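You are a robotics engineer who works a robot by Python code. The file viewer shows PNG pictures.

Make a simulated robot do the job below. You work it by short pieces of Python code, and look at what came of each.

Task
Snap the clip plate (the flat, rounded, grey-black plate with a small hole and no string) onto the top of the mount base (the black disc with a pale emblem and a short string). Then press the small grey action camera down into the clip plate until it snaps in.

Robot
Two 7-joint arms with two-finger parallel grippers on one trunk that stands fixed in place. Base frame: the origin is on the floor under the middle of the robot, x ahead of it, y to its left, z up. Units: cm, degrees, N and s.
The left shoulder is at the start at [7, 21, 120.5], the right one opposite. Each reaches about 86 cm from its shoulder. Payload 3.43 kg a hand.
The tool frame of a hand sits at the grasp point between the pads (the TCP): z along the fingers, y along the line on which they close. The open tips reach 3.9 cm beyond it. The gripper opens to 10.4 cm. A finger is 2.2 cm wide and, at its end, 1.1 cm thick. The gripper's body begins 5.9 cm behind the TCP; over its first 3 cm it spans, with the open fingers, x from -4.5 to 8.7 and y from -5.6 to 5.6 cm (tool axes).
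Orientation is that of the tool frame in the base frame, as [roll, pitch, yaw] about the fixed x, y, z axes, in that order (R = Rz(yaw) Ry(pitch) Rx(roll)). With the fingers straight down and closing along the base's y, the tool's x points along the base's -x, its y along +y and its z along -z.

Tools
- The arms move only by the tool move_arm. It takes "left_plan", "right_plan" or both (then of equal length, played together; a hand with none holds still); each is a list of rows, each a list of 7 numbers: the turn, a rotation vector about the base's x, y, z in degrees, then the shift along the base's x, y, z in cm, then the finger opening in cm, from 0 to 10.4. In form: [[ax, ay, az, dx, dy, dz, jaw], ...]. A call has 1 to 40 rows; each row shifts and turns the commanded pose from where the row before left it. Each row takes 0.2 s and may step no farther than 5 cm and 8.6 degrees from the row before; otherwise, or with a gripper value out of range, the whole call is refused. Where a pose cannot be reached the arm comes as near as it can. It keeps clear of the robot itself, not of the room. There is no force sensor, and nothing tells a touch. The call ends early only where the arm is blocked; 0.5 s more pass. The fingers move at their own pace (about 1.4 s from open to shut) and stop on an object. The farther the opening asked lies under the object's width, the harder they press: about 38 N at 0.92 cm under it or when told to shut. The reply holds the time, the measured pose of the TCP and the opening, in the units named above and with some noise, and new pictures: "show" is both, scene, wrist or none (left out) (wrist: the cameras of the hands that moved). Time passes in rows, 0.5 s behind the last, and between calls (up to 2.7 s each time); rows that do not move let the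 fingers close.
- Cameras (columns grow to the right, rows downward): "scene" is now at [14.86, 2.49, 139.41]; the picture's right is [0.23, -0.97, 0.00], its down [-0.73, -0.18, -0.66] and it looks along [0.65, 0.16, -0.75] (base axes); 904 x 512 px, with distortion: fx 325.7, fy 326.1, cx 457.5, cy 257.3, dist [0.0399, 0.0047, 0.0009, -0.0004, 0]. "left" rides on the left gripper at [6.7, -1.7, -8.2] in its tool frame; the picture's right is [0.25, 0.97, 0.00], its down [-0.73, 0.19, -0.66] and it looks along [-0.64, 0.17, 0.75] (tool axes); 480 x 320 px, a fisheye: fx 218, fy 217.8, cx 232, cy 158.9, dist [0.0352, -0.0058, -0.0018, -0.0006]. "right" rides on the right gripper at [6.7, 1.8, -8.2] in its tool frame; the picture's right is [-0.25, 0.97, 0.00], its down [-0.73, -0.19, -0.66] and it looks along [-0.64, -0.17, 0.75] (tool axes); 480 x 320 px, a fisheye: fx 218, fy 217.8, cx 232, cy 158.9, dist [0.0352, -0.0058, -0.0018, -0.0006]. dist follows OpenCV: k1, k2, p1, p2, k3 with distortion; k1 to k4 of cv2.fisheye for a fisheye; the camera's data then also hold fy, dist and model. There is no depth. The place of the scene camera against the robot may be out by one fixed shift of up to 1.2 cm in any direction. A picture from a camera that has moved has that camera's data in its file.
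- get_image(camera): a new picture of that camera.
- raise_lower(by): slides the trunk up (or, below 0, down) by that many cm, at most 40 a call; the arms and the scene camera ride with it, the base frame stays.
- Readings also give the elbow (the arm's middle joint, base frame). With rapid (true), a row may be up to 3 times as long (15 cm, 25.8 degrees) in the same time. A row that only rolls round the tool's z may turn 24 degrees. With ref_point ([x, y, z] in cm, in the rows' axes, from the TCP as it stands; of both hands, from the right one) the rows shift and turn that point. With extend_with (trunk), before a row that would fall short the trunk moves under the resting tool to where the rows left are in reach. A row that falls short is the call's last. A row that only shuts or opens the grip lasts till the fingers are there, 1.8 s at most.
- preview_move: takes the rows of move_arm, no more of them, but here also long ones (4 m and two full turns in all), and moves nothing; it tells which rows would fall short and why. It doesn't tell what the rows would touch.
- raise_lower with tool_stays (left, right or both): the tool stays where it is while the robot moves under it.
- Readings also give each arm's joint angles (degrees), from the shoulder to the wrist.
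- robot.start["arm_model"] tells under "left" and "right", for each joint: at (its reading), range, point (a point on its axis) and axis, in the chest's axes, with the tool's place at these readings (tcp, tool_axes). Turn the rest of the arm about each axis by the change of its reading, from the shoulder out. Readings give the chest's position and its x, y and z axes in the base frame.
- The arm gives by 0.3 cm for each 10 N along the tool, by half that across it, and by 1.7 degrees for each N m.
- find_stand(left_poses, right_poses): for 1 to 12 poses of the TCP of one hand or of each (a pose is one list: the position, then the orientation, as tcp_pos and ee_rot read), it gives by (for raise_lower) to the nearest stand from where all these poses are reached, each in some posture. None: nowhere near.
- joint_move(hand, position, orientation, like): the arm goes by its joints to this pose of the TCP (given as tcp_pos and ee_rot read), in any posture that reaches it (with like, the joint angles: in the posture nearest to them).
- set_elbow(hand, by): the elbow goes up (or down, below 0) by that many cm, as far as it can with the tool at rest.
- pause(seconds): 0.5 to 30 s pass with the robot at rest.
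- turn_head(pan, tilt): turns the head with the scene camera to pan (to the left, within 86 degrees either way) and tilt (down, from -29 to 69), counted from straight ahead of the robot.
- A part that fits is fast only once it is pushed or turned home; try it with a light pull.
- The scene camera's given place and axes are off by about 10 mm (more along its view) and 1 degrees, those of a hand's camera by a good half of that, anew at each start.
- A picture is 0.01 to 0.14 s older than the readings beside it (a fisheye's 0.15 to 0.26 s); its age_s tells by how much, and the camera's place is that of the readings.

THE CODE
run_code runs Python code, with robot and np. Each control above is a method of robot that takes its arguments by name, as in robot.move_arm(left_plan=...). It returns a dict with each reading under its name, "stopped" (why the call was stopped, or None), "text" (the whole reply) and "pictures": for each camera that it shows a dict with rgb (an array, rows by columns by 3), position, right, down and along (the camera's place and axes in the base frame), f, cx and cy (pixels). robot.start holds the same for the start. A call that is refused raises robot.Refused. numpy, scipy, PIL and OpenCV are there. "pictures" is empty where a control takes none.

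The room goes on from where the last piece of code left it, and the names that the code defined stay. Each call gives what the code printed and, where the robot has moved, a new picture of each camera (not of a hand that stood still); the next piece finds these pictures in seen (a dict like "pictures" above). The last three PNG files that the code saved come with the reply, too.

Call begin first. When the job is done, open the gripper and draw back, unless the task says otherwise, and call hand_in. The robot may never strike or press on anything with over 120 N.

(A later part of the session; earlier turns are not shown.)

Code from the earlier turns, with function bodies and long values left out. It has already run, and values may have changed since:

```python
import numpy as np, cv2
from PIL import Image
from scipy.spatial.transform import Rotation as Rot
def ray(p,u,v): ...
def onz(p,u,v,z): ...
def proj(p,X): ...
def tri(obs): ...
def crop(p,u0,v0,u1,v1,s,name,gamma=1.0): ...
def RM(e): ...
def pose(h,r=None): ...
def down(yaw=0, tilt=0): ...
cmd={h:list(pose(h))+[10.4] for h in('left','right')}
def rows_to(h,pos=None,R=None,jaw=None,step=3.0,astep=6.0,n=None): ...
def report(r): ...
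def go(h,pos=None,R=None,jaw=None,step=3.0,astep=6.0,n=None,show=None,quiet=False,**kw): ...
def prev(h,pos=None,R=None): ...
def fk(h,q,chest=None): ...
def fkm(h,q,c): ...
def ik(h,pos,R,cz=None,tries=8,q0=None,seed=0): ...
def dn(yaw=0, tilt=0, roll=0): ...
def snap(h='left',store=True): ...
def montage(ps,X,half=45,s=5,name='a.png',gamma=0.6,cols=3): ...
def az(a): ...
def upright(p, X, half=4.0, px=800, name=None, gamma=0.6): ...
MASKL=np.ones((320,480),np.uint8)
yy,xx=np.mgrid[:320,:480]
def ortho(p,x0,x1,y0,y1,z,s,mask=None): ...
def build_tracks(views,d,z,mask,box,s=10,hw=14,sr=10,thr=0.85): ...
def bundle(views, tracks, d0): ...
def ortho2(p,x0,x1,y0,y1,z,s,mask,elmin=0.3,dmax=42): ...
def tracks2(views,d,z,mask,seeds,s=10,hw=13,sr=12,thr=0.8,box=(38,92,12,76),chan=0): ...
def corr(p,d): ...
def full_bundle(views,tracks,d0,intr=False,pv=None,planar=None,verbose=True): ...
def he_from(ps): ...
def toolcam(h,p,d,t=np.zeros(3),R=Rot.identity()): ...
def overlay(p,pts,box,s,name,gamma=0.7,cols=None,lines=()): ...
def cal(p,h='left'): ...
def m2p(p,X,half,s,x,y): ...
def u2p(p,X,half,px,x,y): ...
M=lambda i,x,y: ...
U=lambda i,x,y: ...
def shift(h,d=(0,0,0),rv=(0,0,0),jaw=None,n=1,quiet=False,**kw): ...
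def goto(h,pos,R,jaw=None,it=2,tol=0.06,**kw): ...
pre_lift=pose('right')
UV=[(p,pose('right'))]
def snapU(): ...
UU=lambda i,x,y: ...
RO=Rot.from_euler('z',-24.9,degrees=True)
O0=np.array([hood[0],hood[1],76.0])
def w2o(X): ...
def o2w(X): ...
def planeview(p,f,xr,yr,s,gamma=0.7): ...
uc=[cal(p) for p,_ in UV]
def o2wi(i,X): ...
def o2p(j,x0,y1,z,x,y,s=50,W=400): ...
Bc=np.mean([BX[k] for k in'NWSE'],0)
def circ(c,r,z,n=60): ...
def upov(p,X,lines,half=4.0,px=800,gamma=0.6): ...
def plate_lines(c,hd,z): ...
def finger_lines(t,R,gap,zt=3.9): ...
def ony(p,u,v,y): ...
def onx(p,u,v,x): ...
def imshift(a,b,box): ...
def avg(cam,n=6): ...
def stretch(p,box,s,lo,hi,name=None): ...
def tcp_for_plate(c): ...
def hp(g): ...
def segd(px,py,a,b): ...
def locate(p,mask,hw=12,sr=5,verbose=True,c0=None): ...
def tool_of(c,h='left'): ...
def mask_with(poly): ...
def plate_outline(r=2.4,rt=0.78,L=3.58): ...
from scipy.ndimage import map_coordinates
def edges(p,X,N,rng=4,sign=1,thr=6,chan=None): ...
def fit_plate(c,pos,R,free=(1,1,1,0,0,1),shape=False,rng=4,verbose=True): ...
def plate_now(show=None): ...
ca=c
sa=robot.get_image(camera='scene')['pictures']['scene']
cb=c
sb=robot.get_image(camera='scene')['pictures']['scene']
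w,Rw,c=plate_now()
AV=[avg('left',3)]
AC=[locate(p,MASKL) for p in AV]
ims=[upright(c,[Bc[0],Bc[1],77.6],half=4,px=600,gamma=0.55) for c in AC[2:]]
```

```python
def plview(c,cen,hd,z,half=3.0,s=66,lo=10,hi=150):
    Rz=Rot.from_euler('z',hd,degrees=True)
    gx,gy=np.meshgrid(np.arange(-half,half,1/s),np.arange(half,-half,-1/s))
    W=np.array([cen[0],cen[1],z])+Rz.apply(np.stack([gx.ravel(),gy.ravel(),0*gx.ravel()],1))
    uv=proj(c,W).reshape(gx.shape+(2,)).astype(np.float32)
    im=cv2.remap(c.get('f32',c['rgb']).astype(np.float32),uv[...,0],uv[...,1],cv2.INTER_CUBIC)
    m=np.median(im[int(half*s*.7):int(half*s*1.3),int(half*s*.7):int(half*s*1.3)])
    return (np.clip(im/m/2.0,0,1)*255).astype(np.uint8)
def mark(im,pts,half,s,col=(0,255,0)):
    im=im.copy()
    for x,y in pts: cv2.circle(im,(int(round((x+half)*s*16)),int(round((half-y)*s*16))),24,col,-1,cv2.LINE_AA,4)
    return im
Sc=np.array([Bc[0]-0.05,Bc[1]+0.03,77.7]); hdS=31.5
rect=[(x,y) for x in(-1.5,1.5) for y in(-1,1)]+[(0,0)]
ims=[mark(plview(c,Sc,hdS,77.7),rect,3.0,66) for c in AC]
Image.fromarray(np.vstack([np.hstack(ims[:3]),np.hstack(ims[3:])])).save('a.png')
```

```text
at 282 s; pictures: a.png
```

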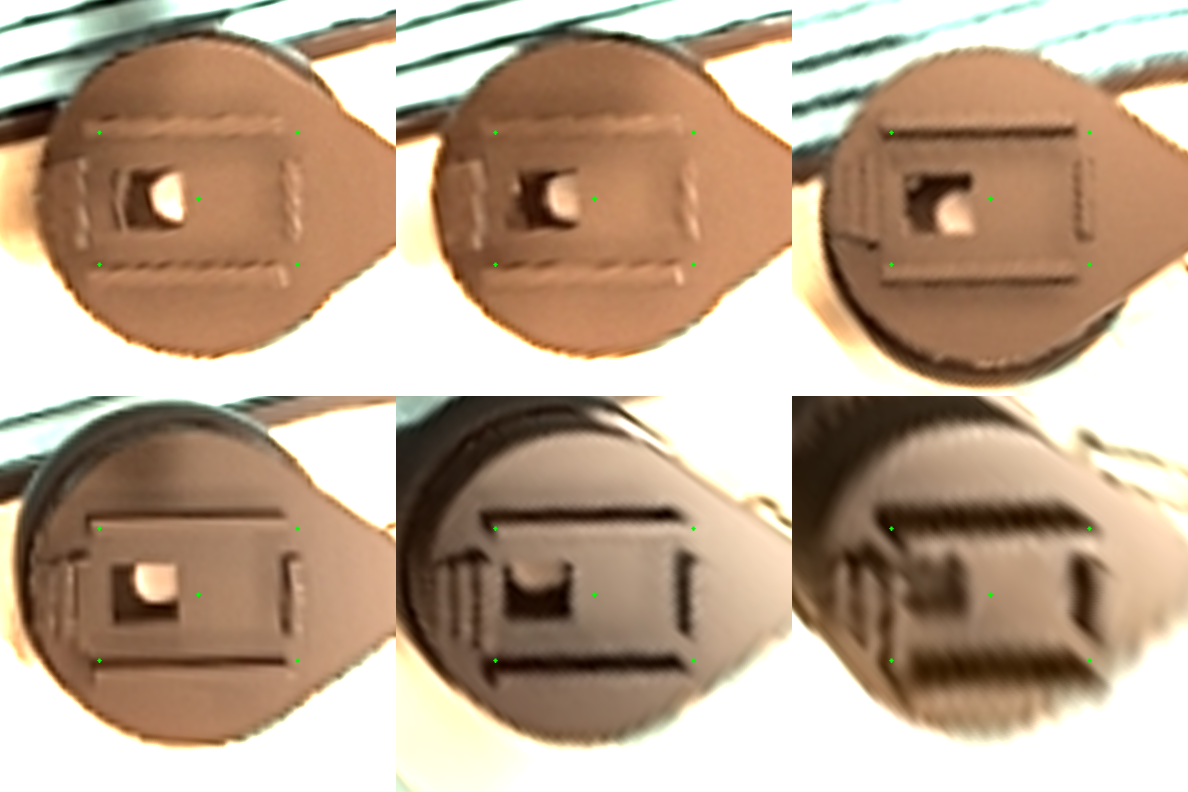

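```python
Sk=Sc+Rot.from_euler('z',hdS,degrees=True).apply([-0.20,-0.01,0.02]); print(Sk)
def w2oi(i,X):
    t,R=UV[i][1]; return RO.inv().apply(pre_lift[0]+pre_lift[1].apply(R.inv().apply(X-t))-O0)
def camO(i):
    c=dict(uc[i]); t,R=UV[i][1]; Q=RO.inv()*pre_lift[1]*R.inv()
    c['position']=w2oi(i,np.array(c['position']))
    for k in('right','down','along'): c[k]=Q.apply(c[k])
    return c
UO=[camO(i) for i in range(6)]
for c in UO: print(c['position'].round(1))
def prof(c,a,b,t,w=0.5,n=7):
    # gradient profile from a to b (object frame), averaged along t
    s=np.linspace(0,1,121); g=c['rgb'].astype(np.float32)
    P=np.array(a)[None,None]+s[None,:,None]*(np.array(b)-np.array(a))+np.linspace(-w,w,n)[:,None,None]*np.array(t)
    uv=proj(c,P.reshape(-1,3)); I=np.stack([map_coordinates(g[...,k],[uv[:,1],uv[:,0]],order=3).reshape(n,-1).mean(0) for k in range(3)],1)
    D=np.linalg.norm(np.gradient(I,axis=0),axis=1); k=D.argmax(); return (np.array(a)+s[k]*(np.array(b)-np.array(a))).round(3)
for i in(0,1,2):
    c=UO[i]
    print(i,'foot x',prof(c,[-3.9,-.1,.12],[-3.25,-.1,.12],[0,1,0])[0],prof(c,[-1.1,-.1,.12],[-.3,-.1,.12],[0,1,0])[0],
      'foot y',prof(c,[-1.7,-1.3,.12],[-1.7,-.6,.12],[1,0,0])[1],prof(c,[-1.7,.4,.12],[-1.7,1.1,.12],[1,0,0])[1],
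      'body -y',prof(c,[0.5,-2.2,.75],[0.5,-1.4,.75],[1,0,0])[1],'lug y',prof(c,[2.4,-1.1,.6],[2.4,-.4,.6],[1,0,0],.2)[1],prof(c,[2.6,.2,.6],[2.6,.9,.6],[1,0,0],.2)[1],'lug end',prof(c,[2.6,0,.7],[3.3,0,.7],[0,1,0],.3)[0])
for i in(4,5):
    c=UO[i]
    print(i,'foot',prof(c,[-3.8,.75,.08],[-3,.75,.08],[0,0,1],.03)[0],prof(c,[-1,.75,.08],[-.2,.75,.08],[0,0,1],.03)[0],'rear',prof(c,[1.4,1.6,4.6],[2.2,1.6,4.6],[0,0,1])[0],prof(c,[1.4,1.6,2],[2.2,1.6,2],[0,0,1])[0],
      'label',prof(c,[-4.1,1.6,2],[-3.3,1.6,2],[0,0,1],.3)[0],prof(c,[0,1.6,2],[.7,1.6,2],[0,0,1],.3)[0],'top',prof(c,[0,1.6,5.1],[0,1.6,5.9],[1,0,0])[2],prof(c,[1.2,1.6,5.1],[1.2,1.6,5.9],[1,0,0],.2)[2],'lug end',prof(c,[2.6,.5,.7],[3.3,.5,.7],[0,0,1],.1)[0],
      'footbot',prof(c,[-2,.75,-.4],[-2,.75,.1],[1,0,0])[2])
```

```text
[65.79682247 52.1522765  77.72      ]
[  5.8   5.6 -29. ]
[  3.8   4.5 -19. ]
[  8.    4.3 -16.5]
[  3.5  12.8 -13.6]
[ 1.2 26.  -2.7]
[ 0.7 20.7 -1.4]
0 foot x -3.58 -0.733 foot y -0.921 0.867 body -y -1.787 lug y -0.686 0.521 lug end 2.927
1 foot x -3.83 -0.72 foot y -0.95 0.896 body -y -1.747 lug y -0.744 0.69 lug end 2.862
2 foot x -3.25 -0.707 foot y -0.892 0.978 body -y -1.727 lug y -0.703 0.731 lug end 2.979
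4 foot -3.353 -0.573 rear 1.747 1.44 label -3.707 0.286 top 5.593 5.573 lug end 3.038 footbot -0.129
5 foot -3.413 -0.507 rear 1.84 1.867 label -3.753 0.262 top 5.573 5.6 lug end 3.067 footbot -0.033
at 282 s; pictures: none, as the robot has not moved
```

```python
go('left',[58,48,92],down(-40,22))
go('left',[56,34,94],dn(5,15,-90),astep=8)
r=robot.set_elbow(hand='left',by=4); report(r)
hood2=np.array([54.68,13.1,81.33]); hd2=4.9; DV=[]
go('left',[53.5,13,90.5],dn(5,15,-80),astep=8); DV.append(avg('left',2))
go('left',[53.5,13,90.5],dn(5,15,0),astep=8); DV.append(avg('left',2))
go('left',[53.5,13,90.5],dn(5,15,80),astep=8); DV.append(avg('left',2))
go('left',[53.5,13,90],dn(5,18,0),astep=8,jaw=7.0); DV.append(avg('left',2))
ims=[mark(plview(cal(p),hood2,hd2,81.33,half=4,s=60),[(x,y) for x in(-1.95,1.95) for y in(-1.7,1.7)],4,60) for p in DV]
Image.fromarray(np.vstack([np.hstack(ims[:2]),np.hstack(ims[2:])])).save('a.png')
```

```text
left at [57.97 47.89 91.96] [-179.7, 22.4, 139.8] gap 10.4 err [-0.03 -0.11 -0.04] [-0.47 -0.13 -0.31] J [106.8, 57.5, -95.2, 57.5, -84.9, 17.2, 52.1]
left at [55.95 33.83 93.7 ] [165.2, 0.3, 94.9] gap 10.4 err [-0.05 -0.17 -0.3 ] [-0.32  0.17 -0.1 ] J [126.5, 47.0, -120.9, 96.7, -74.4, 12.0, 52.2]
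left [55.96, 33.78, 93.73] [165.2, 0.2, 94.9] gap 10.4 J [135.5, 42.0, -138.4, 98.7, -61.2, 17.4, 56.4] elb [28.2, 43.19, 124.4]
right [49.6, -18.35, 100.19] [179.9, 20.0, -69.7] gap 10.36 J [129.9, 36.0, -116.4, 94.8, -71.5, 47.0, 41.6] elb [31.45, -39.64, 124.81]
t 287.1 stopped None chest [0.42, 0.03, 106.42]
left at [53.54 12.97 90.42] [165.3, -2.5, 85.4] gap 10.4 err [ 0.04 -0.03 -0.08] [-0.07  0.09  0.07] J [122.1, 22.6, -116.9, 108.1, -67.3, 8.9, 78.4]
left at [53.58 12.99 90.31] [-179.5, -14.6, 4.9] gap 10.4 err [ 0.08 -0.01 -0.19] [0.45 0.44 0.03] J [126.5, 19.8, -124.8, 108.8, -60.0, 11.1, 0.1]
left at [53.47 12.93 90.38] [-164.9, -2.2, -75.3] gap 10.4 err [-0.03 -0.07 -0.12] [ 0.44 -0.21  0.05] J [127.4, 19.4, -126.0, 109.6, -58.6, 10.4, -78.8]
left at [53.43 13.13 89.74] [-179.8, -17.9, 5.3] gap 7.01 err [-0.07  0.13 -0.26] [0.18 0.12 0.36] J [122.5, 22.2, -118.8, 111.3, -65.6, 4.2, 1.6]
at 302 s; pictures: scene, left, a.png
```

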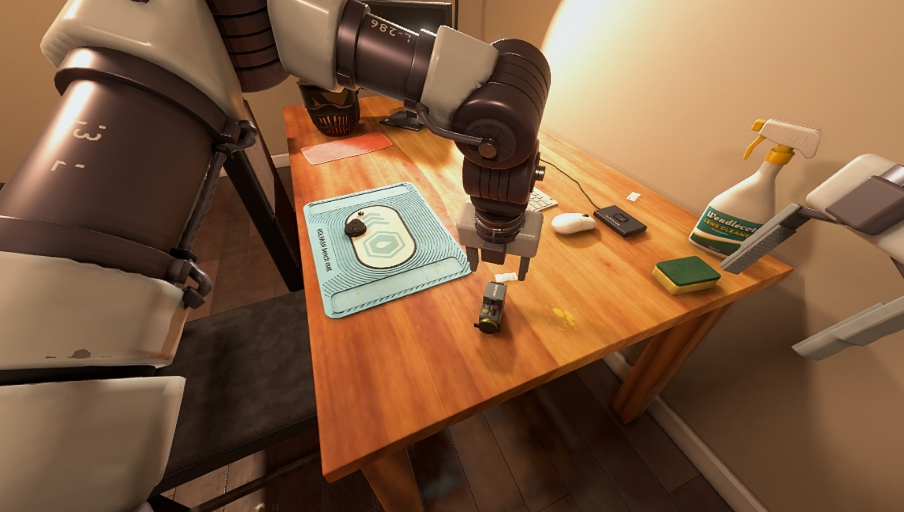

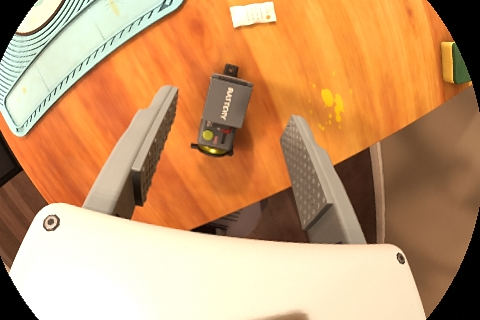

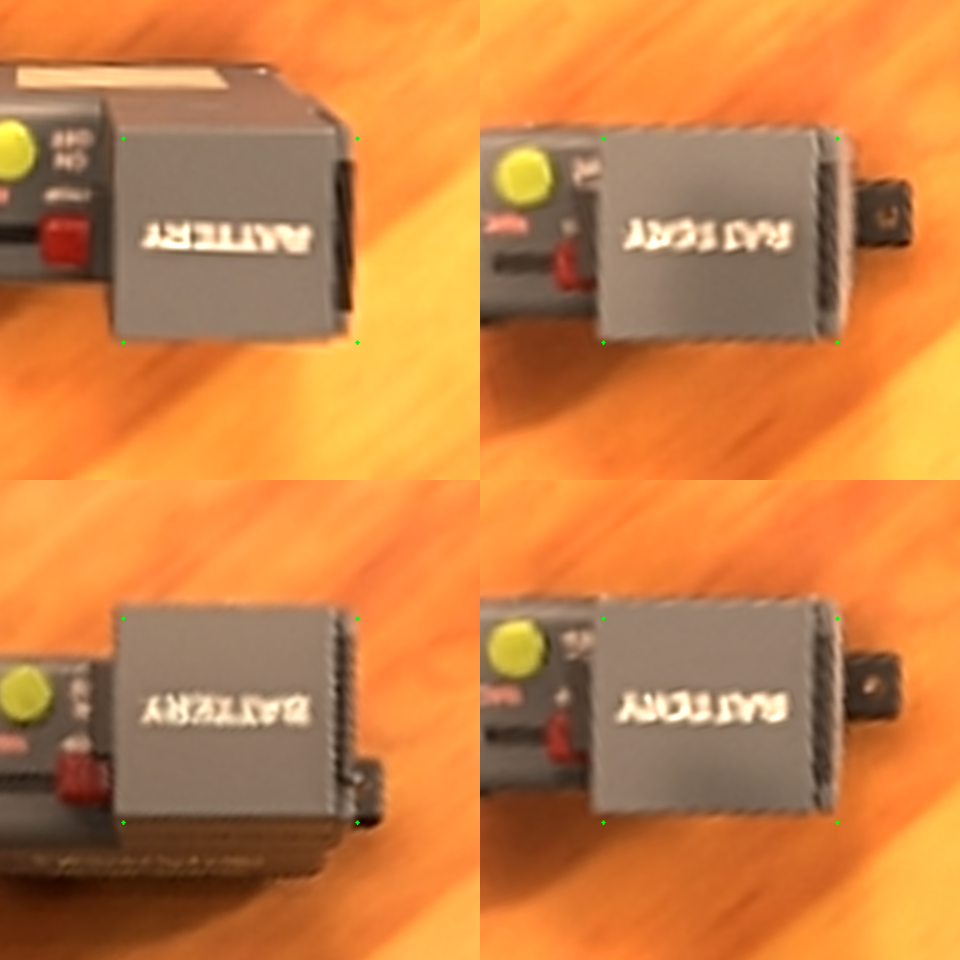

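```python
hd2=4.7; R2=Rot.from_euler('z',hd2,degrees=True)
hood3=hood2+R2.apply([-0.11,0.17,0]); foot2=hood3+R2.apply([1.98-3.75,0,0]); print(hood3,foot2)
RC=dn(hd2,18); tcpC=foot2-0.3*az(hd2); tcpC[2]=80.4
goto('left',tcpC+[0,0,5],RC,step=1.5); DV.append(avg('left',2))
goto('left',tcpC,RC,step=1.0,jaw=5.5); DV.append(avg('left',3))
ims=[mark(plview(cal(p),hood3,hd2,81.33,half=4,s=70),[(x,y) for x in(-1.98,1.98) for y in(-1.75,1.75)],4,70) for p in DV[-2:]]
Image.fromarray(np.hstack(ims)).save('a.png')
```

```text
[54.55644034 13.26041512 81.33      ] [52.79239217 13.11538396 81.33      ]
left at [52.6  13.2  85.42] gap 7.01 err [0.11 0.11 0.02] [0.09 0.11 0.23] J [117.6, 22.6, -120.0, 113.8, -63.9, -2.1, 3.0]
left at [52.41 13.06 80.32] gap 5.46 err [-0.08 -0.03 -0.08] [ 0.29 -0.08  0.19] J [111.7, 21.3, -123.1, 113.1, -60.8, -9.1, 3.2]
at 309 s; pictures: scene, left, a.png
```

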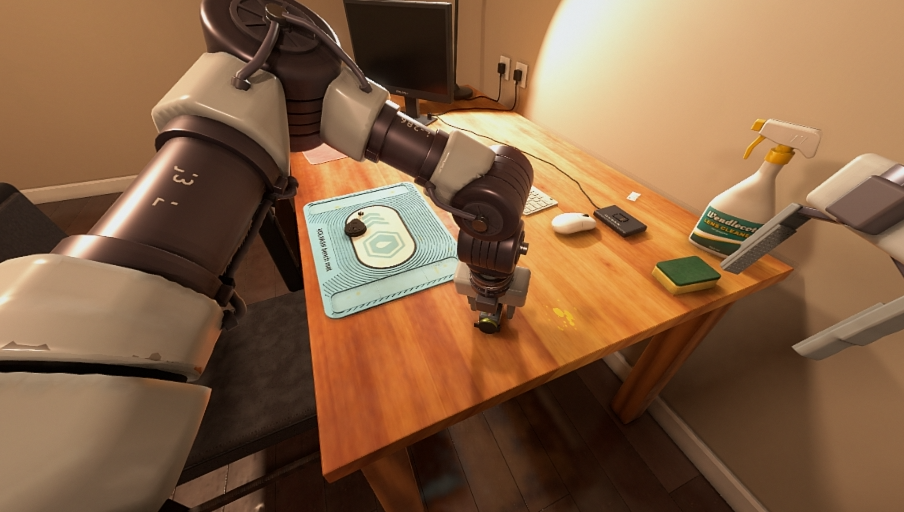

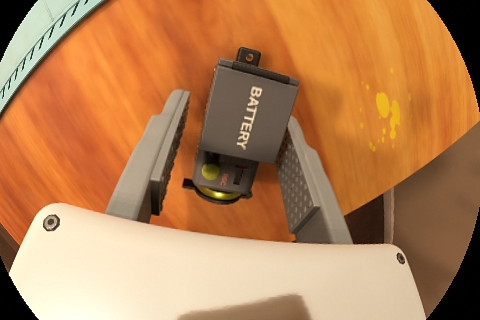

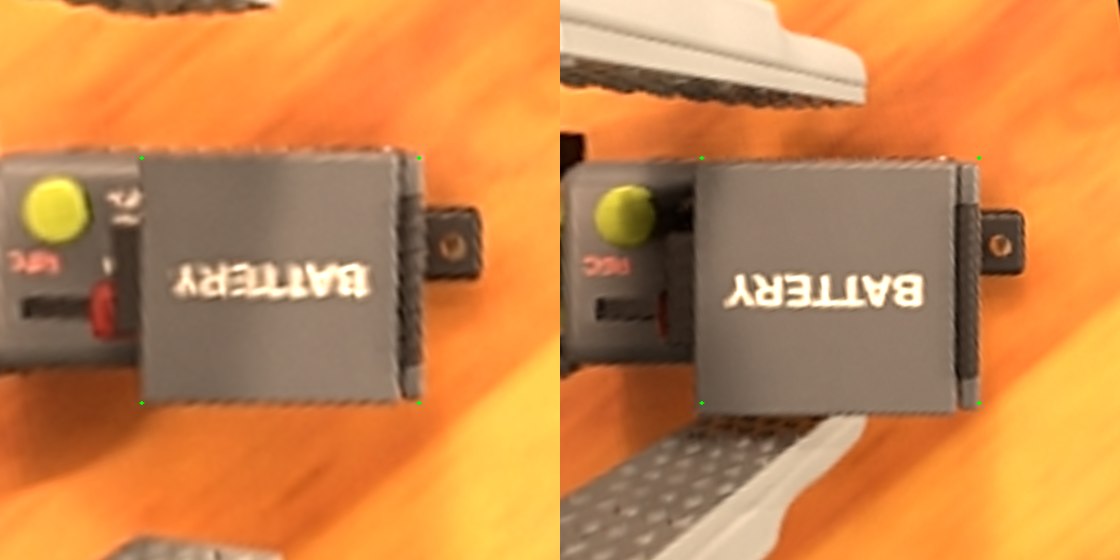

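```python
shift('left',[0.03,-0.06,0],n=2)
go('left',jaw=4.1); go('left',jaw=2.6); go('left',n=2)
k0=avg('left',3)
shift('left',[0,0,1.5],step=0.5); k1=avg('left',3)
ims=[mark(plview(cal(p),hood3+p['tcp'][0]-k0['tcp'][0],hd2,81.33+(p['tcp'][0]-k0['tcp'][0])[2],half=4,s=70),[(x,y) for x in(-1.98,1.98) for y in(-1.75,1.75)],4,70) for p in (k0,k1)]
Image.fromarray(np.hstack(ims)).save('a.png'); print(imshift(k0,k1,(215,80,275,155)))
```

```text
left at [52.5  12.97 80.14] [-179.7, -18.1, 4.8] gap 5.46 err [ 0.01 -0.05 -0.32] [0.4  0.21 0.45] J [111.6, 21.1, -123.1, 112.9, -60.8, -9.1, 3.2]
left at [52.45 12.98 80.16] [-179.7, -18.1, 4.8] gap 4.11 err [-0.04 -0.04 -0.3 ] [0.4  0.21 0.45] J [111.6, 21.1, -123.1, 112.9, -60.9, -9.0, 3.2]
left at [52.55 12.93 80.22] [-179.6, -18.0, 4.8] gap 3.6 err [ 0.06 -0.09 -0.24] [0.49 0.32 0.48] J [111.6, 21.0, -123.0, 112.6, -60.9, -8.8, 3.1]
left at [52.55 12.93 80.22] [-179.6, -18.0, 4.8] gap 3.6 err [ 0.06 -0.09 -0.24] [0.49 0.32 0.48] J [111.6, 21.0, -123.0, 112.6, -60.9, -8.9, 3.1]
left at [52.6  13.11 81.61] [-179.7, -18.0, 4.8] gap 3.6 err [ 0.11  0.09 -0.35] [0.39 0.31 0.45] J [113.3, 21.5, -122.2, 113.2, -61.8, -7.1, 3.2]
[ 0.01 -0.  ]
at 316 s; pictures: scene, left, a.png
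```

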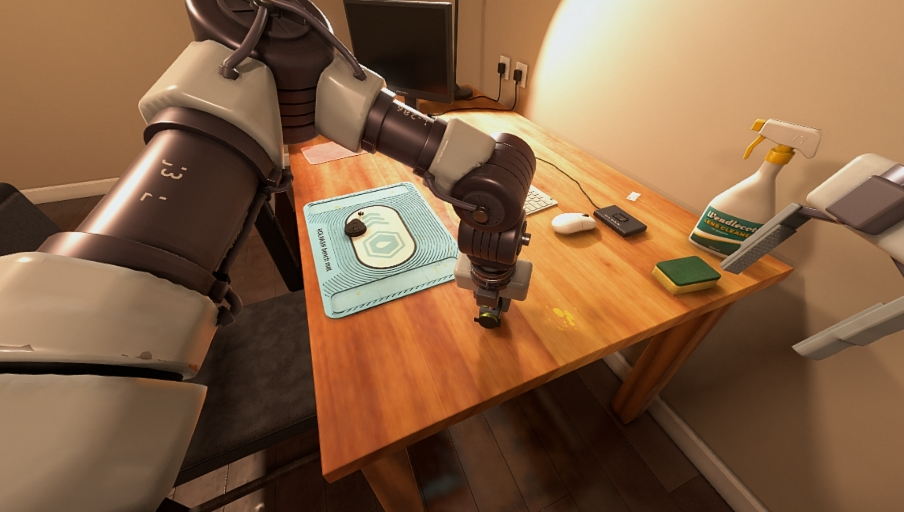

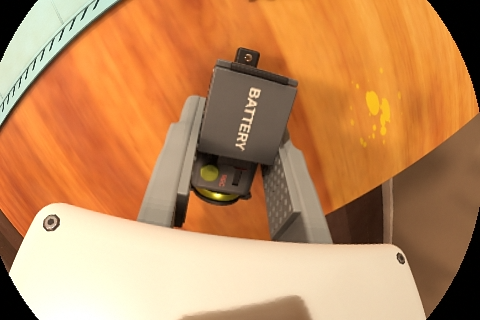

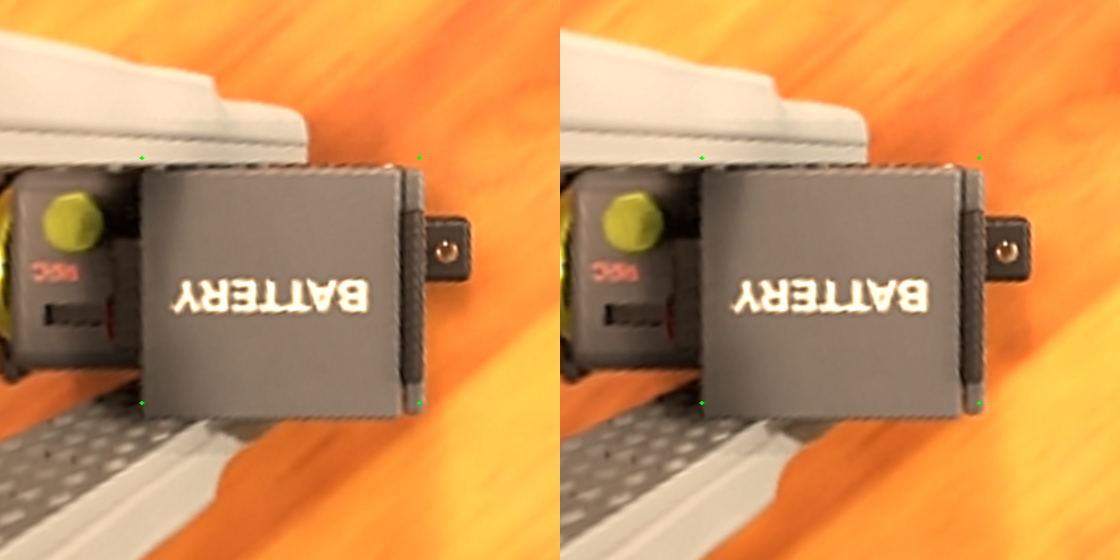

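```python
ck=cal(k0); t0,R0=k0['tcp']
def pv2w(x,y,z,cen=hood3,half=4,s=70): 
    W=np.array([cen[0],cen[1],81.33])+R2.apply([x/s-half,half-y/s,0]); o=ck['position']; W=o+(W-o)*(z-o[2])/(W[2]-o[2]); return R2.inv().apply(W-[hood3[0],hood3[1],0]).round(2)
print('cam',R2.inv().apply(ck['position']-[hood3[0],hood3[1],0]).round(2),'tcp',R2.inv().apply(t0-[hood3[0],hood3[1],0]).round(2))
for z in(76.7,76.9,77.1): print('lug end',pv2w(471,248,z),'lug sides',pv2w(455,217,z)[1],pv2w(455,281,z)[1])
print('yellow',pv2w(73,222,79.8),'body right edge',pv2w(60,368,79.2))
# lug height from far views
print(tri([(cal(DV[1]),)+tuple(proj(cal(DV[1]),hood2+Rot.from_euler('z',4.9,degrees=True).apply([(887-480)/60-4,4-216/60,0]))[0]),(cal(DV[2]),)+tuple(proj(cal(DV[2]),hood2+Rot.from_euler('z',4.9,degrees=True).apply([358/60-4,4-(780-480)/60,0]))[0])]))
```

```text
cam [ 1.66  1.59 90.3 ] tcp [-2.03 -0.17 80.22]
lug end [ 3.28 -0.13 76.7 ] lug sides 0.55 -0.84
lug end [ 3.26 -0.1  76.9 ] lug sides 0.56 -0.81
lug end [ 3.23 -0.08 77.1 ] lug sides 0.58 -0.77
yellow [-3.75  0.7  79.8 ] body right edge [-4.28 -1.93 79.2 ]
(array([57.27012125, 13.47524786, 77.3407983 ]), [array([-0.6,  0.7]), array([-0.6, -0.7])])
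at 316 s; pictures: none, as the robot has not moved
```

```python
fw=np.array([hood3[0],hood3[1],75.88])+R2.apply([-1.73,-0.14,0]); Ft=R0.inv().apply(fw-t0); print(Ft)
FR=dn(0,18).inv(); print((R0*FR).as_euler('xyz',degrees=True))
RS=dn(hdS,18)
def tcp_for_foot(c): return np.array(c)-RS.apply(Ft)
shift('left',[0,0,7],step=2)
go('left',[58,34,90],dn(20,18),step=2.5)
prev('left',tcp_for_foot(Sk+[0,0,2]),RS)
goto('left',tcp_for_foot(Sk+[0,0,4]-7*az(hdS)),RS,step=2.5)
m1=avg('left',2); print(imshift(k0,m1,(215,80,275,155)))
```

```text
[-1.05805467 -0.00488756  4.2197002 ]
[ 0.38042231 -0.00041035  4.92360589]
left at [52.44 12.89 88.74] [-179.7, -18.0, 4.8] gap 3.6 err [-0.05 -0.13 -0.22] [0.39 0.31 0.45] J [121.7, 22.5, -118.5, 114.0, -65.5, 2.2, 3.4]
left at [57.93 34.2  89.64] [-179.5, -18.2, 19.9] gap 3.6 err [-0.07  0.2  -0.36] [ 0.51 -0.03  0.06] J [123.2, 43.0, -126.6, 96.5, -68.7, 4.7, -19.9]
every row is in reach
left at [59.61 48.29 85.98] gap 3.6 err [ 0.03 -0.05 -0.08] [0.19 0.23 0.19] J [116.6, 50.3, -128.5, 75.3, -66.7, 5.6, -34.4]
[ 0.02 -0.02]
at 324 s; pictures: scene, left
```

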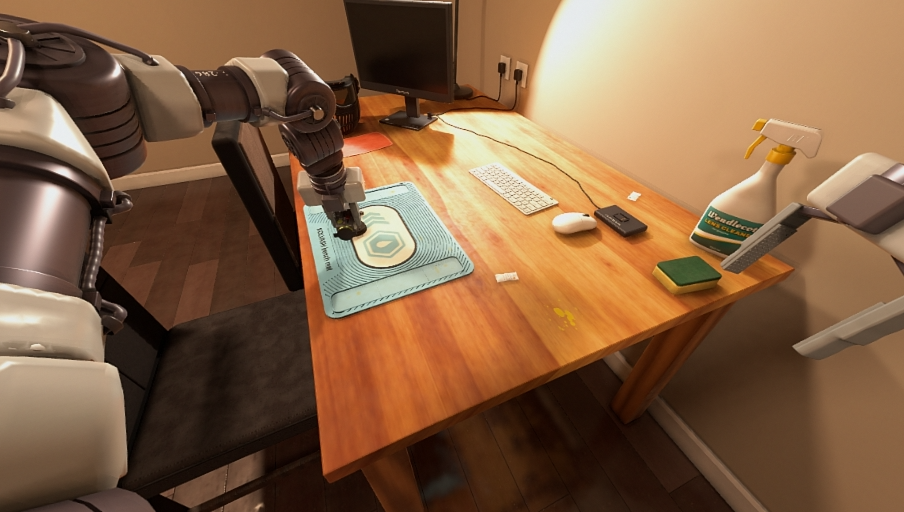

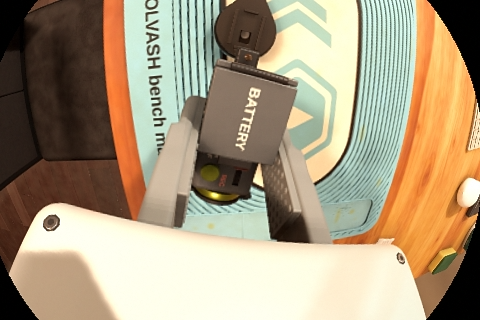

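```python
MASKC=np.ones((320,480),np.uint8); MASKC[np.hypot(xx-232,yy-159)>232]=0
cv2.fillPoly(MASKC,[np.array([(0,320),(10,255),(42,200),(132,212),(160,135),(186,93),(204,93),(212,55),(232,55),(236,43),(266,48),(266,66),(303,78),(295,130),(310,150),(338,238),(410,245),(435,320)])],0)
RzS=Rot.from_euler('z',hdS,degrees=True)
def foot_now(show=None,n=2):
    p=avg('left',n); c=locate(p,MASKC,verbose=False); t,R=tool_of(c)
    w=t+R.apply(Ft); e=RzS.inv().apply(w-Sk); rp=(RzS.inv()*R*FR).as_euler('xyz',degrees=True)
    er=RzS.inv().apply(p['tcp'][0]+p['tcp'][1].apply(Ft)-Sk)
    print('foot',e.round(2),'rpy',rp.round(1),'| by reading',er.round(2),'cmdz',cmd['left'][0][2].round(2),'slip',imshift(k0,p,(215,80,275,155)))
    if show:
        rect=Sk+RzS.apply([[-1.47,-.92,0],[1.47,-.92,0],[1.47,.92,0],[-1.47,.92,0],[-1.47,-.92,0]])
        P,_=plate_outline(2.42,0.9,3.56); pc=Sk+RzS.apply([0.08,0,0])
        overlay(c,pc+RzS.apply(P),(170,0,320,150),6,show,0.6,lines=[(rect,(0,255,0))])
    return e,rp,c
goto('left',tcp_for_foot(Sk+[0,0,1.5]-5*az(hdS)),RS,step=1.5); e,rp,c=foot_now('a.png')
goto('left',tcp_for_foot(Sk+[0,0,1.0]),RS,step=1.5); e,rp,c=foot_now('b.png'); locate(avg('left',1),MASKC);
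```

```text
left at [61.23 49.6  83.61] gap 3.6 err [-0.05  0.22  0.05] [0.11 0.18 0.16] J [110.6, 48.6, -125.9, 67.4, -64.6, 6.1, -38.7]
foot [-4.95  0.06  1.64] rpy [0.2 0.2 0.2] | by reading [-4.94  0.22  1.55] cmdz 83.87 slip [ 0.03 -0.01]
left at [65.54 52.23 83.06] gap 3.6 err [-0.01  0.24 -0.  ] [0.11 0.18 0.16] J [103.4, 39.2, -126.5, 41.8, -63.1, 16.6, -50.4]
foot [0.08 0.09 0.92] rpy [0.3 0.1 0.2] | by reading [0.11 0.22 0.99] cmdz 83.17 slip [ 0.01 -0.04]
locate n 11 rms 0.17 e [-0.01 -0.08 -0.05  0.13  0.02  0.11]
at 332 s; pictures: scene, left, a.png, b.png
```

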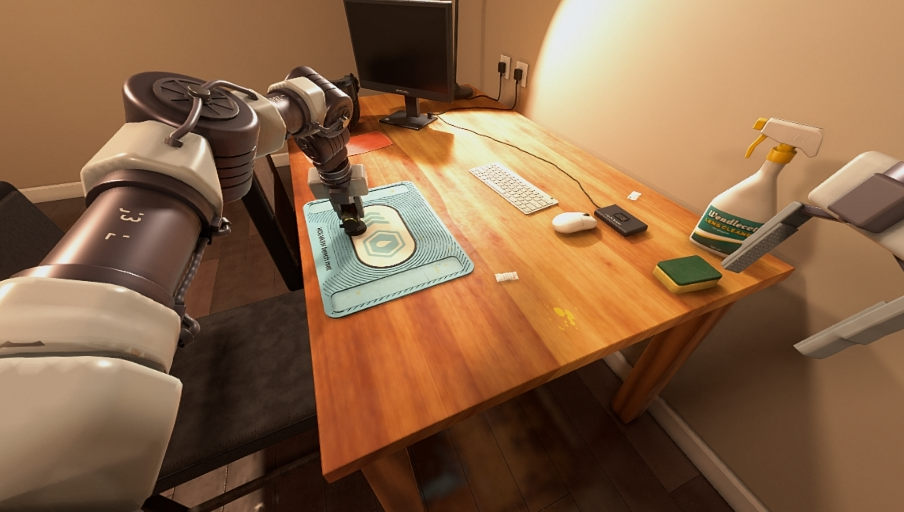

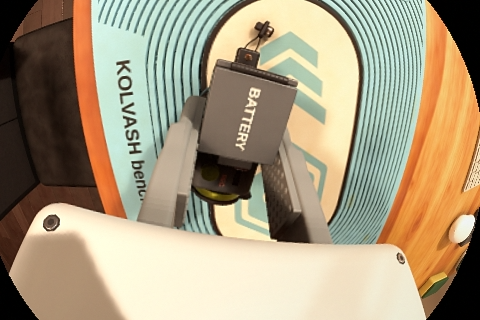

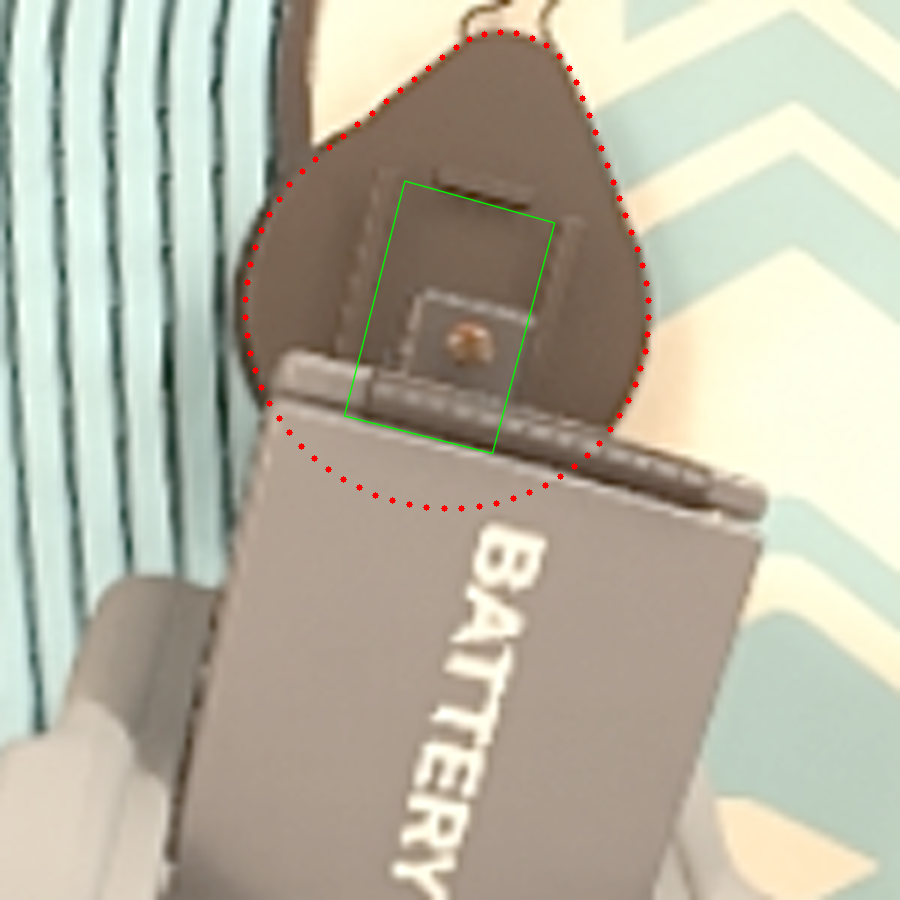

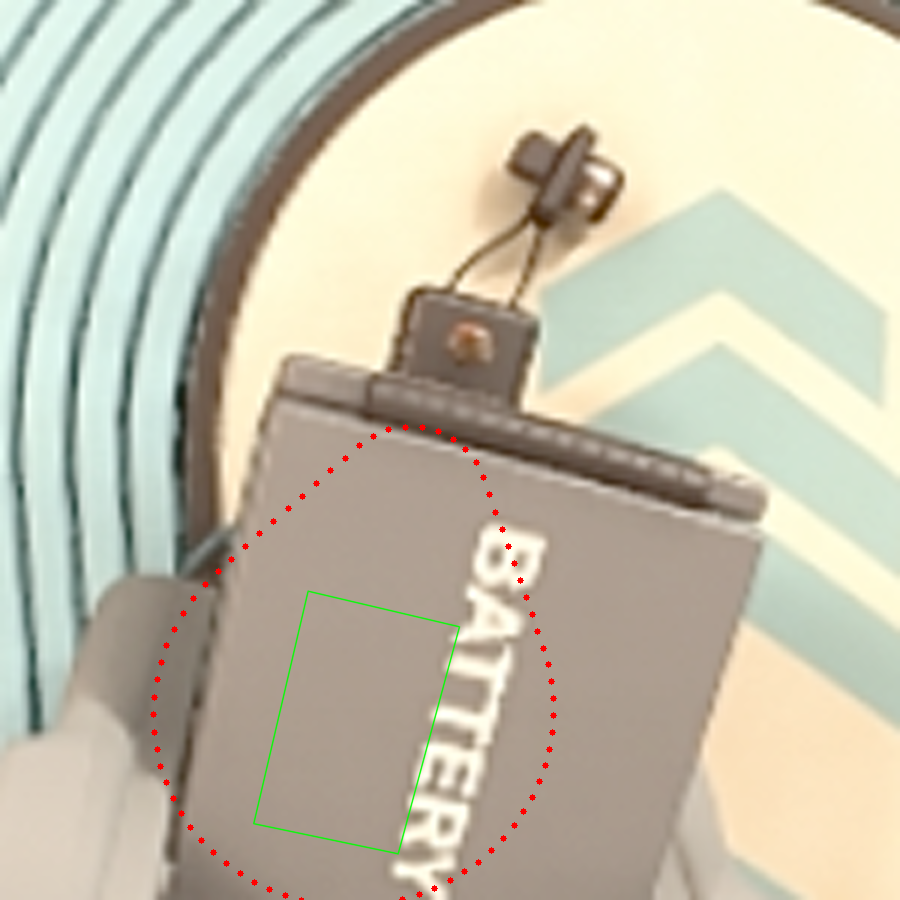

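```python
shift('left',RzS.apply([-e[0],-e[1],0.5-e[2]]),n=3,quiet=True); e,rp,c=foot_now()
for i in range(5):
    if np.abs(e[:2]).max()<0.04: break
    shift('left',RzS.apply([-0.7*e[0],-0.7*e[1],0]),n=2,quiet=True); e,rp,c=foot_now()
```

```text
foot [-0.09 -0.    0.41] rpy [0.4 0.2 0.2] | by reading [-0.07 -0.01  0.39] cmdz 82.75 slip [ 0.02 -0.05]
foot [0.03 0.01 0.45] rpy [0.3 0.1 0.1] | by reading [-0.02 -0.03  0.47] cmdz 82.75 slip [ 0.03 -0.04]
at 335 s; pictures: scene, left
```

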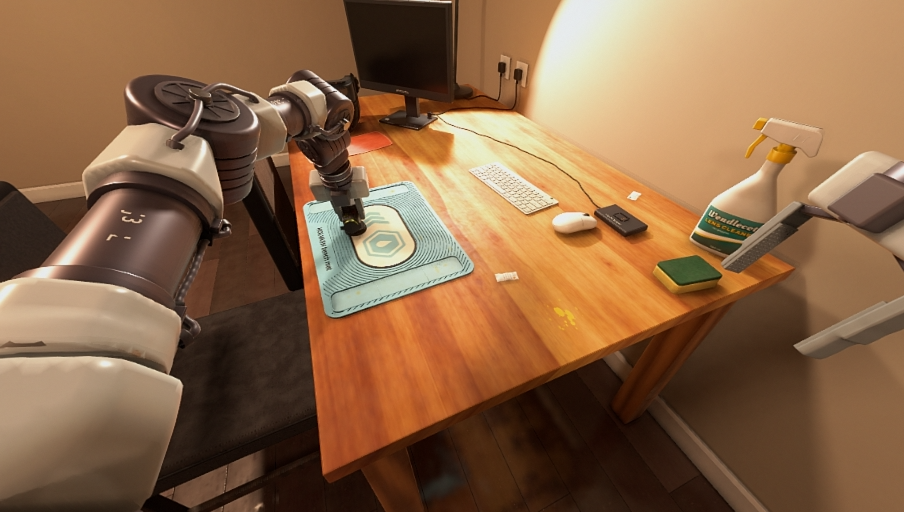

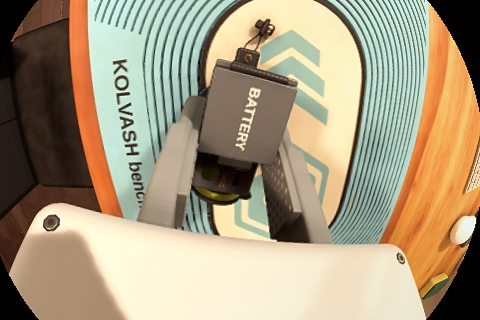

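```python
for i in range(6):
    shift('left',[0,0,-0.15],n=2,quiet=True); e,rp,c=foot_now()
```

```text
foot [-0.01  0.01  0.27] rpy [0.2 0.3 0.4] | by reading [-0.08 -0.02  0.26] cmdz 82.6 slip [ 0.03 -0.05]
foot [-0.03 -0.1   0.23] rpy [0.4 0.2 0.2] | by reading [-0.06 -0.1   0.14] cmdz 82.45 slip [ 0.   -0.05]
foot [-0.07 -0.12  0.23] rpy [0.3 0.1 0.2] | by reading [-0.12  0.03  0.22] cmdz 82.3 slip [ 0.02 -0.04]
foot [-0.04 -0.11  0.22] rpy [0.2 0.2 0.1] | by reading [-0.06  0.05  0.21] cmdz 82.15 slip [ 0.01 -0.03]
foot [-0.05 -0.13  0.21] rpy [ 0.2 -0.   0.2] | by reading [-0.08  0.    0.19] cmdz 82.0 slip [ 0.   -0.04]
foot [-0.06 -0.15  0.19] rpy [ 0.1 -0.1  0.2] | by reading [-0.1  -0.02  0.18] cmdz 81.85 slip [ 0.03 -0.05]
at 345 s; pictures: scene
```

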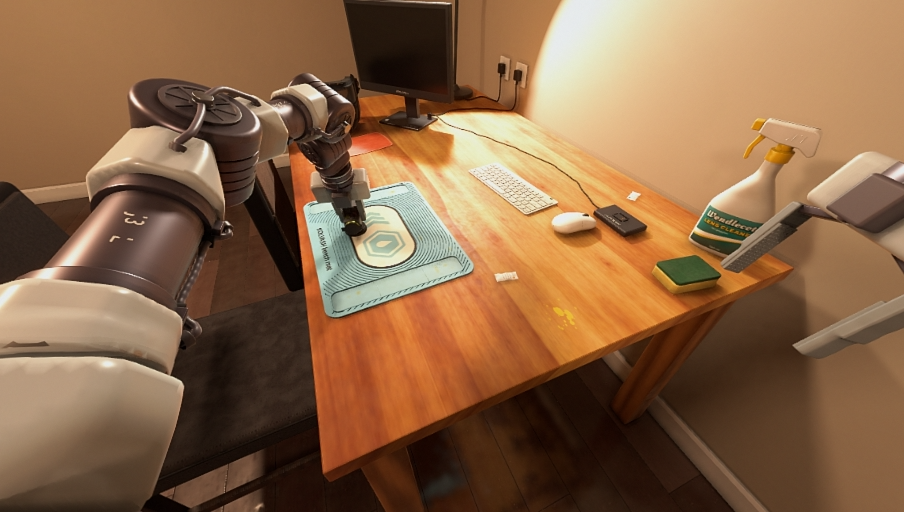

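```python
ca=c; sa=avg('scene',2)
shift('left',[0,0,0.7],n=3,quiet=True); e,rp,c=foot_now()
shift('left',[0,0,0.7],n=3,quiet=True); e,rp,cb=foot_now(); sb=avg('scene',2)
print('plug shift',imshift(ca,cb,(250,15,280,45)))
Image.fromarray(np.hstack([stretch(s,(325,195,385,250),10,0,200) for s in(sa,sb)])).save('b.png')
Image.fromarray(np.hstack([stretch(s,(180,0,300,120),5,0,230) for s in(ca,cb)])).save('c.png')
```

```text
foot [-0.05 -0.06  0.24] rpy [0.3 0.3 0.2] | by reading [-0.07  0.06  0.19] cmdz 82.55 slip [ 0.03 -0.05]
foot [-0.   -0.01  0.85] rpy [0.4 0.2 0.1] | by reading [-0.03 -0.04  0.81] cmdz 83.25 slip [ 0.02 -0.04]
plug shift [-0.08  2.7 ]
at 351 s; pictures: scene, left, b.png, c.png
```

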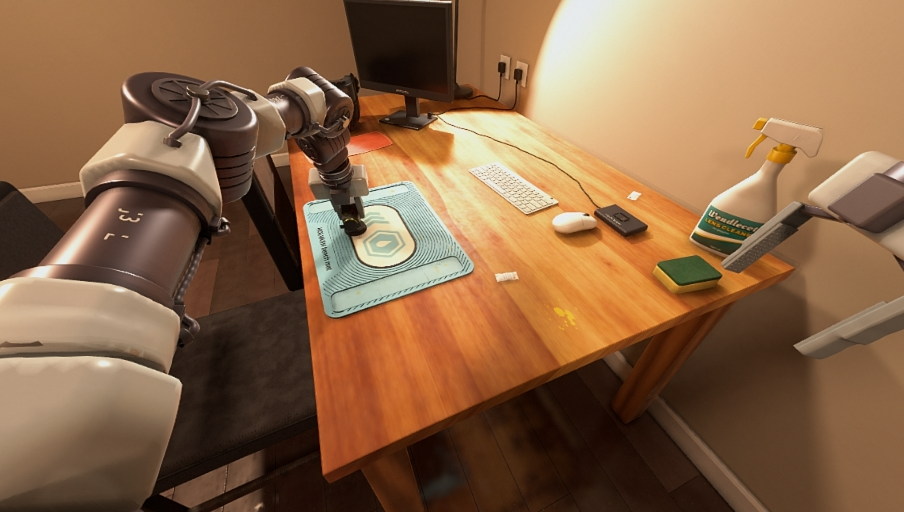

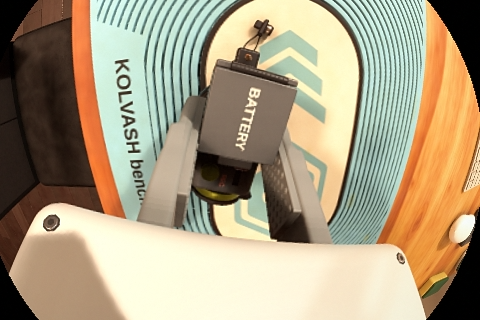

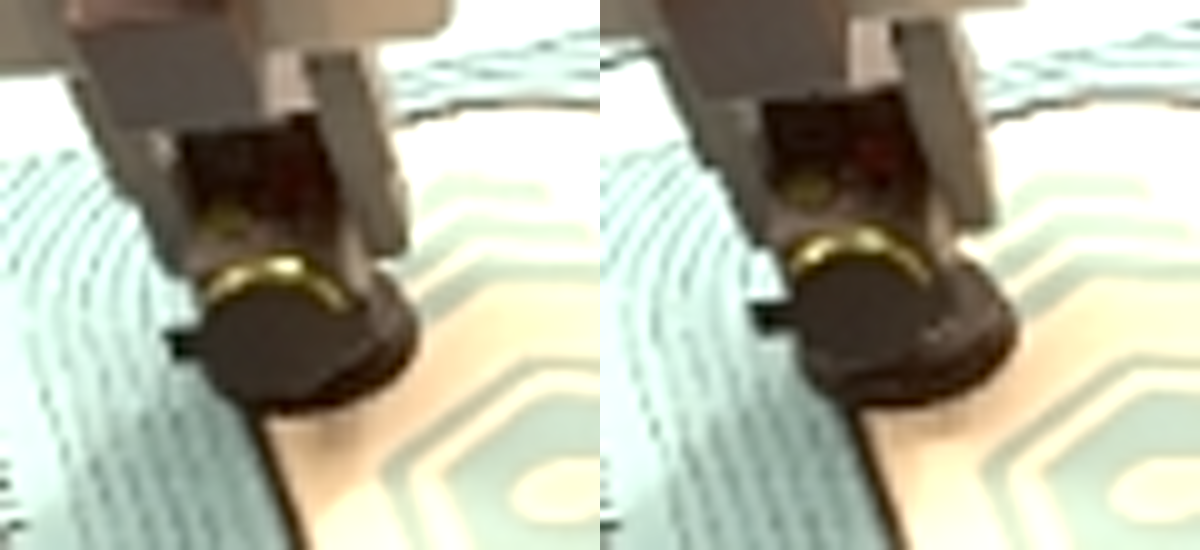

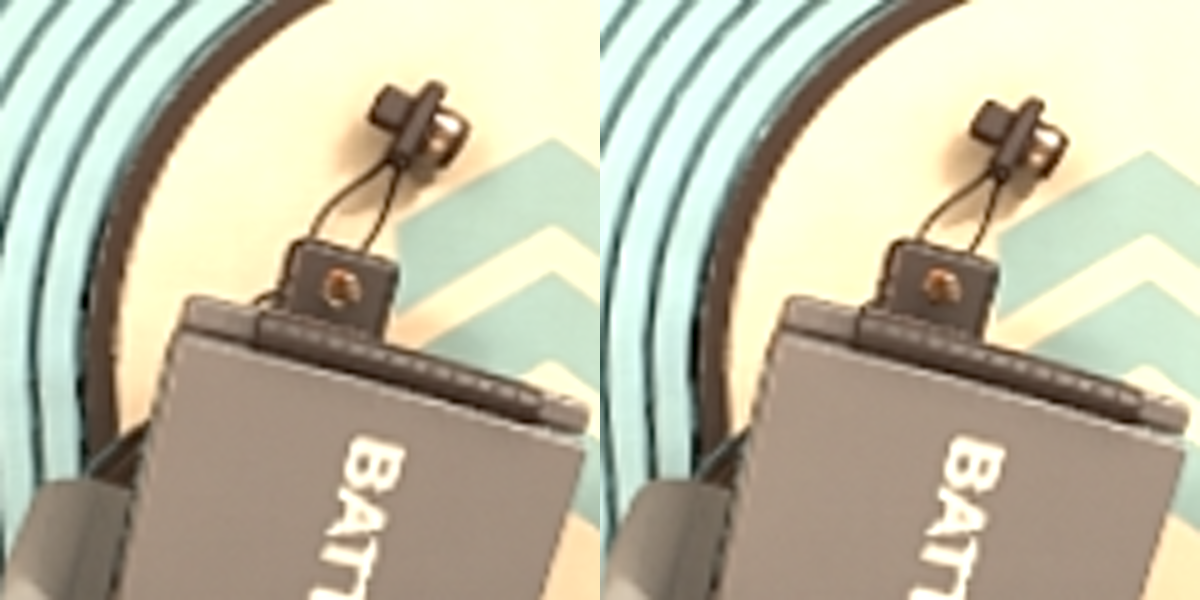

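```python
def servo(x,y,z,tol=0.035,it=5):
    e,rp,c=foot_now(n=1); tgt=np.array([x,y,z])
    for i in range(it):
        d=tgt-e
        if np.abs(d[:2]).max()<tol and abs(d[2])<0.08: break
        shift('left',RzS.apply(d*(1 if i==0 else 0.7)),n=2,quiet=True); e,rp,c=foot_now(n=1)
    return e
servo(0,0.4,0.65,tol=0.08)
for i in range(5):
    shift('left',[0,0,-0.14],n=2,quiet=True); e,rp,c=foot_now(n=1)
```

```text
foot [-0.   -0.01  0.84] rpy [0.4 0.2 0.2] | by reading [-0.03 -0.03  0.8 ] cmdz 83.25 slip [ 0.02 -0.04]
foot [0.01 0.4  0.72] rpy [0.3 0.2 0.1] | by reading [-0.02  0.45  0.83] cmdz 83.06 slip [ 0.03 -0.04]
foot [0.03 0.33 0.53] rpy [0.3 0.2 0.1] | by reading [-0.06  0.35  0.55] cmdz 82.92 slip [ 0.03 -0.05]
foot [-0.03  0.33  0.37] rpy [0.3 0.2 0.2] | by reading [-0.06  0.29  0.38] cmdz 82.78 slip [ 0.02 -0.06]
foot [0.03 0.42 0.25] rpy [0.1 0.5 0.3] | by reading [-0.04  0.37  0.38] cmdz 82.64 slip [ 0.03 -0.05]
foot [0.01 0.35 0.23] rpy [0.3 0.2 0.1] | by reading [-0.05  0.33  0.36] cmdz 82.5 slip [ 0.02 -0.05]
foot [-0.01  0.35  0.24] rpy [0.3 0.  0.2] | by reading [-0.05  0.33  0.36] cmdz 82.36 slip [ 0.03 -0.05]
at 358 s; pictures: scene, left
```

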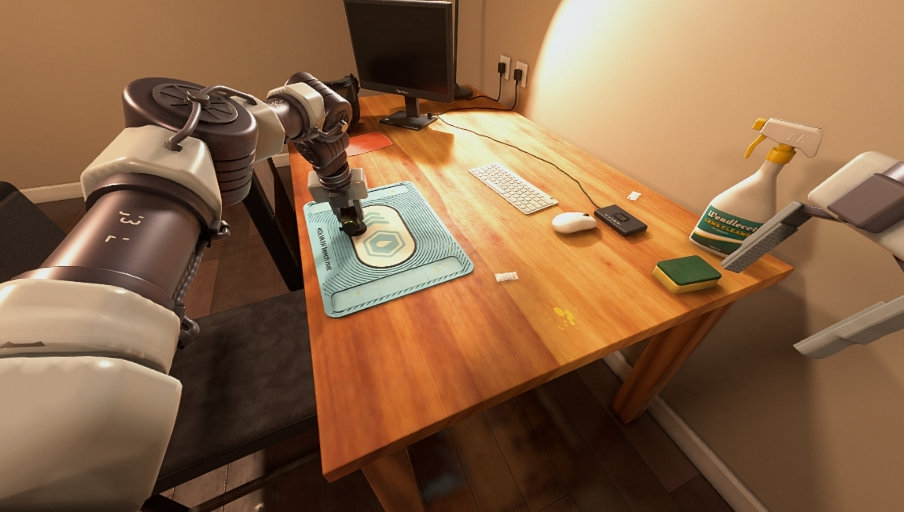

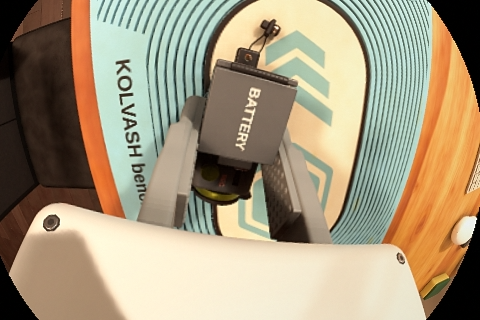

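```python
def plugview(c): return ortho(c,70.5,75,52.8,57.3,76.9,30)[...,0].astype(np.float32)
plug_ref=plugview(cb)
def base_shift(c):
    T=plug_ref[40:100,35:100]; r=cv2.matchTemplate(plugview(c),T,cv2.TM_CCOEFF_NORMED); b,a=np.unravel_index(r.argmax(),r.shape)
    return RzS.inv().apply([(a-35)/30,-(b-40)/30,0])[:2].round(2),round(float(r.max()),2)
Image.fromarray(cv2.resize(plug_ref,None,fx=3,fy=3).clip(0,255).astype(np.uint8)).save('a.png')
print(base_shift(c))
trials=[((-0.03,-0.1),0.23)]
def trial(x,y):
    e,rp,c=foot_now(n=1)
    shift('left',[0,0,82.72-cmd['left'][0][2]],n=2,quiet=True)
    e=servo(x,y,0.34,it=4)
    shift('left',[0,0,82.42-cmd['left'][0][2]],n=4,quiet=True); e,rp,c=foot_now(n=1)
    trials.append((tuple(e[:2].round(2)),e[2].round(2))); print('==> landed',trials[-1],'base',base_shift(c)); return e
e=trial(0.0,0.03)
```

```text
(array([0., 0.]), 0.99)
foot [-0.02  0.34  0.24] rpy [0.4 0.1 0.1] | by reading [-0.05  0.33  0.36] cmdz 82.36 slip [ 0.03 -0.05]
foot [-0.01  0.39  0.26] rpy [0.3 0.2 0.2] | by reading [-0.05  0.37  0.39] cmdz 82.72 slip [ 0.03 -0.06]
foot [0.02 0.04 0.33] rpy [0.3 0.3 0.3] | by reading [-0.14  0.06  0.47] cmdz 82.8 slip [ 0.04 -0.05]
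foot [ 0.01 -0.03  0.01] rpy [0.3 0.2 0.1] | by reading [-0.02 -0.02 -0.1 ] cmdz 82.42 slip [ 0.03 -0.05]
==> landed ((np.float64(0.01), np.float64(-0.03)), np.float64(0.01)) base (array([0., 0.]), 1.0)
at 363 s; pictures: scene, left, a.png
```

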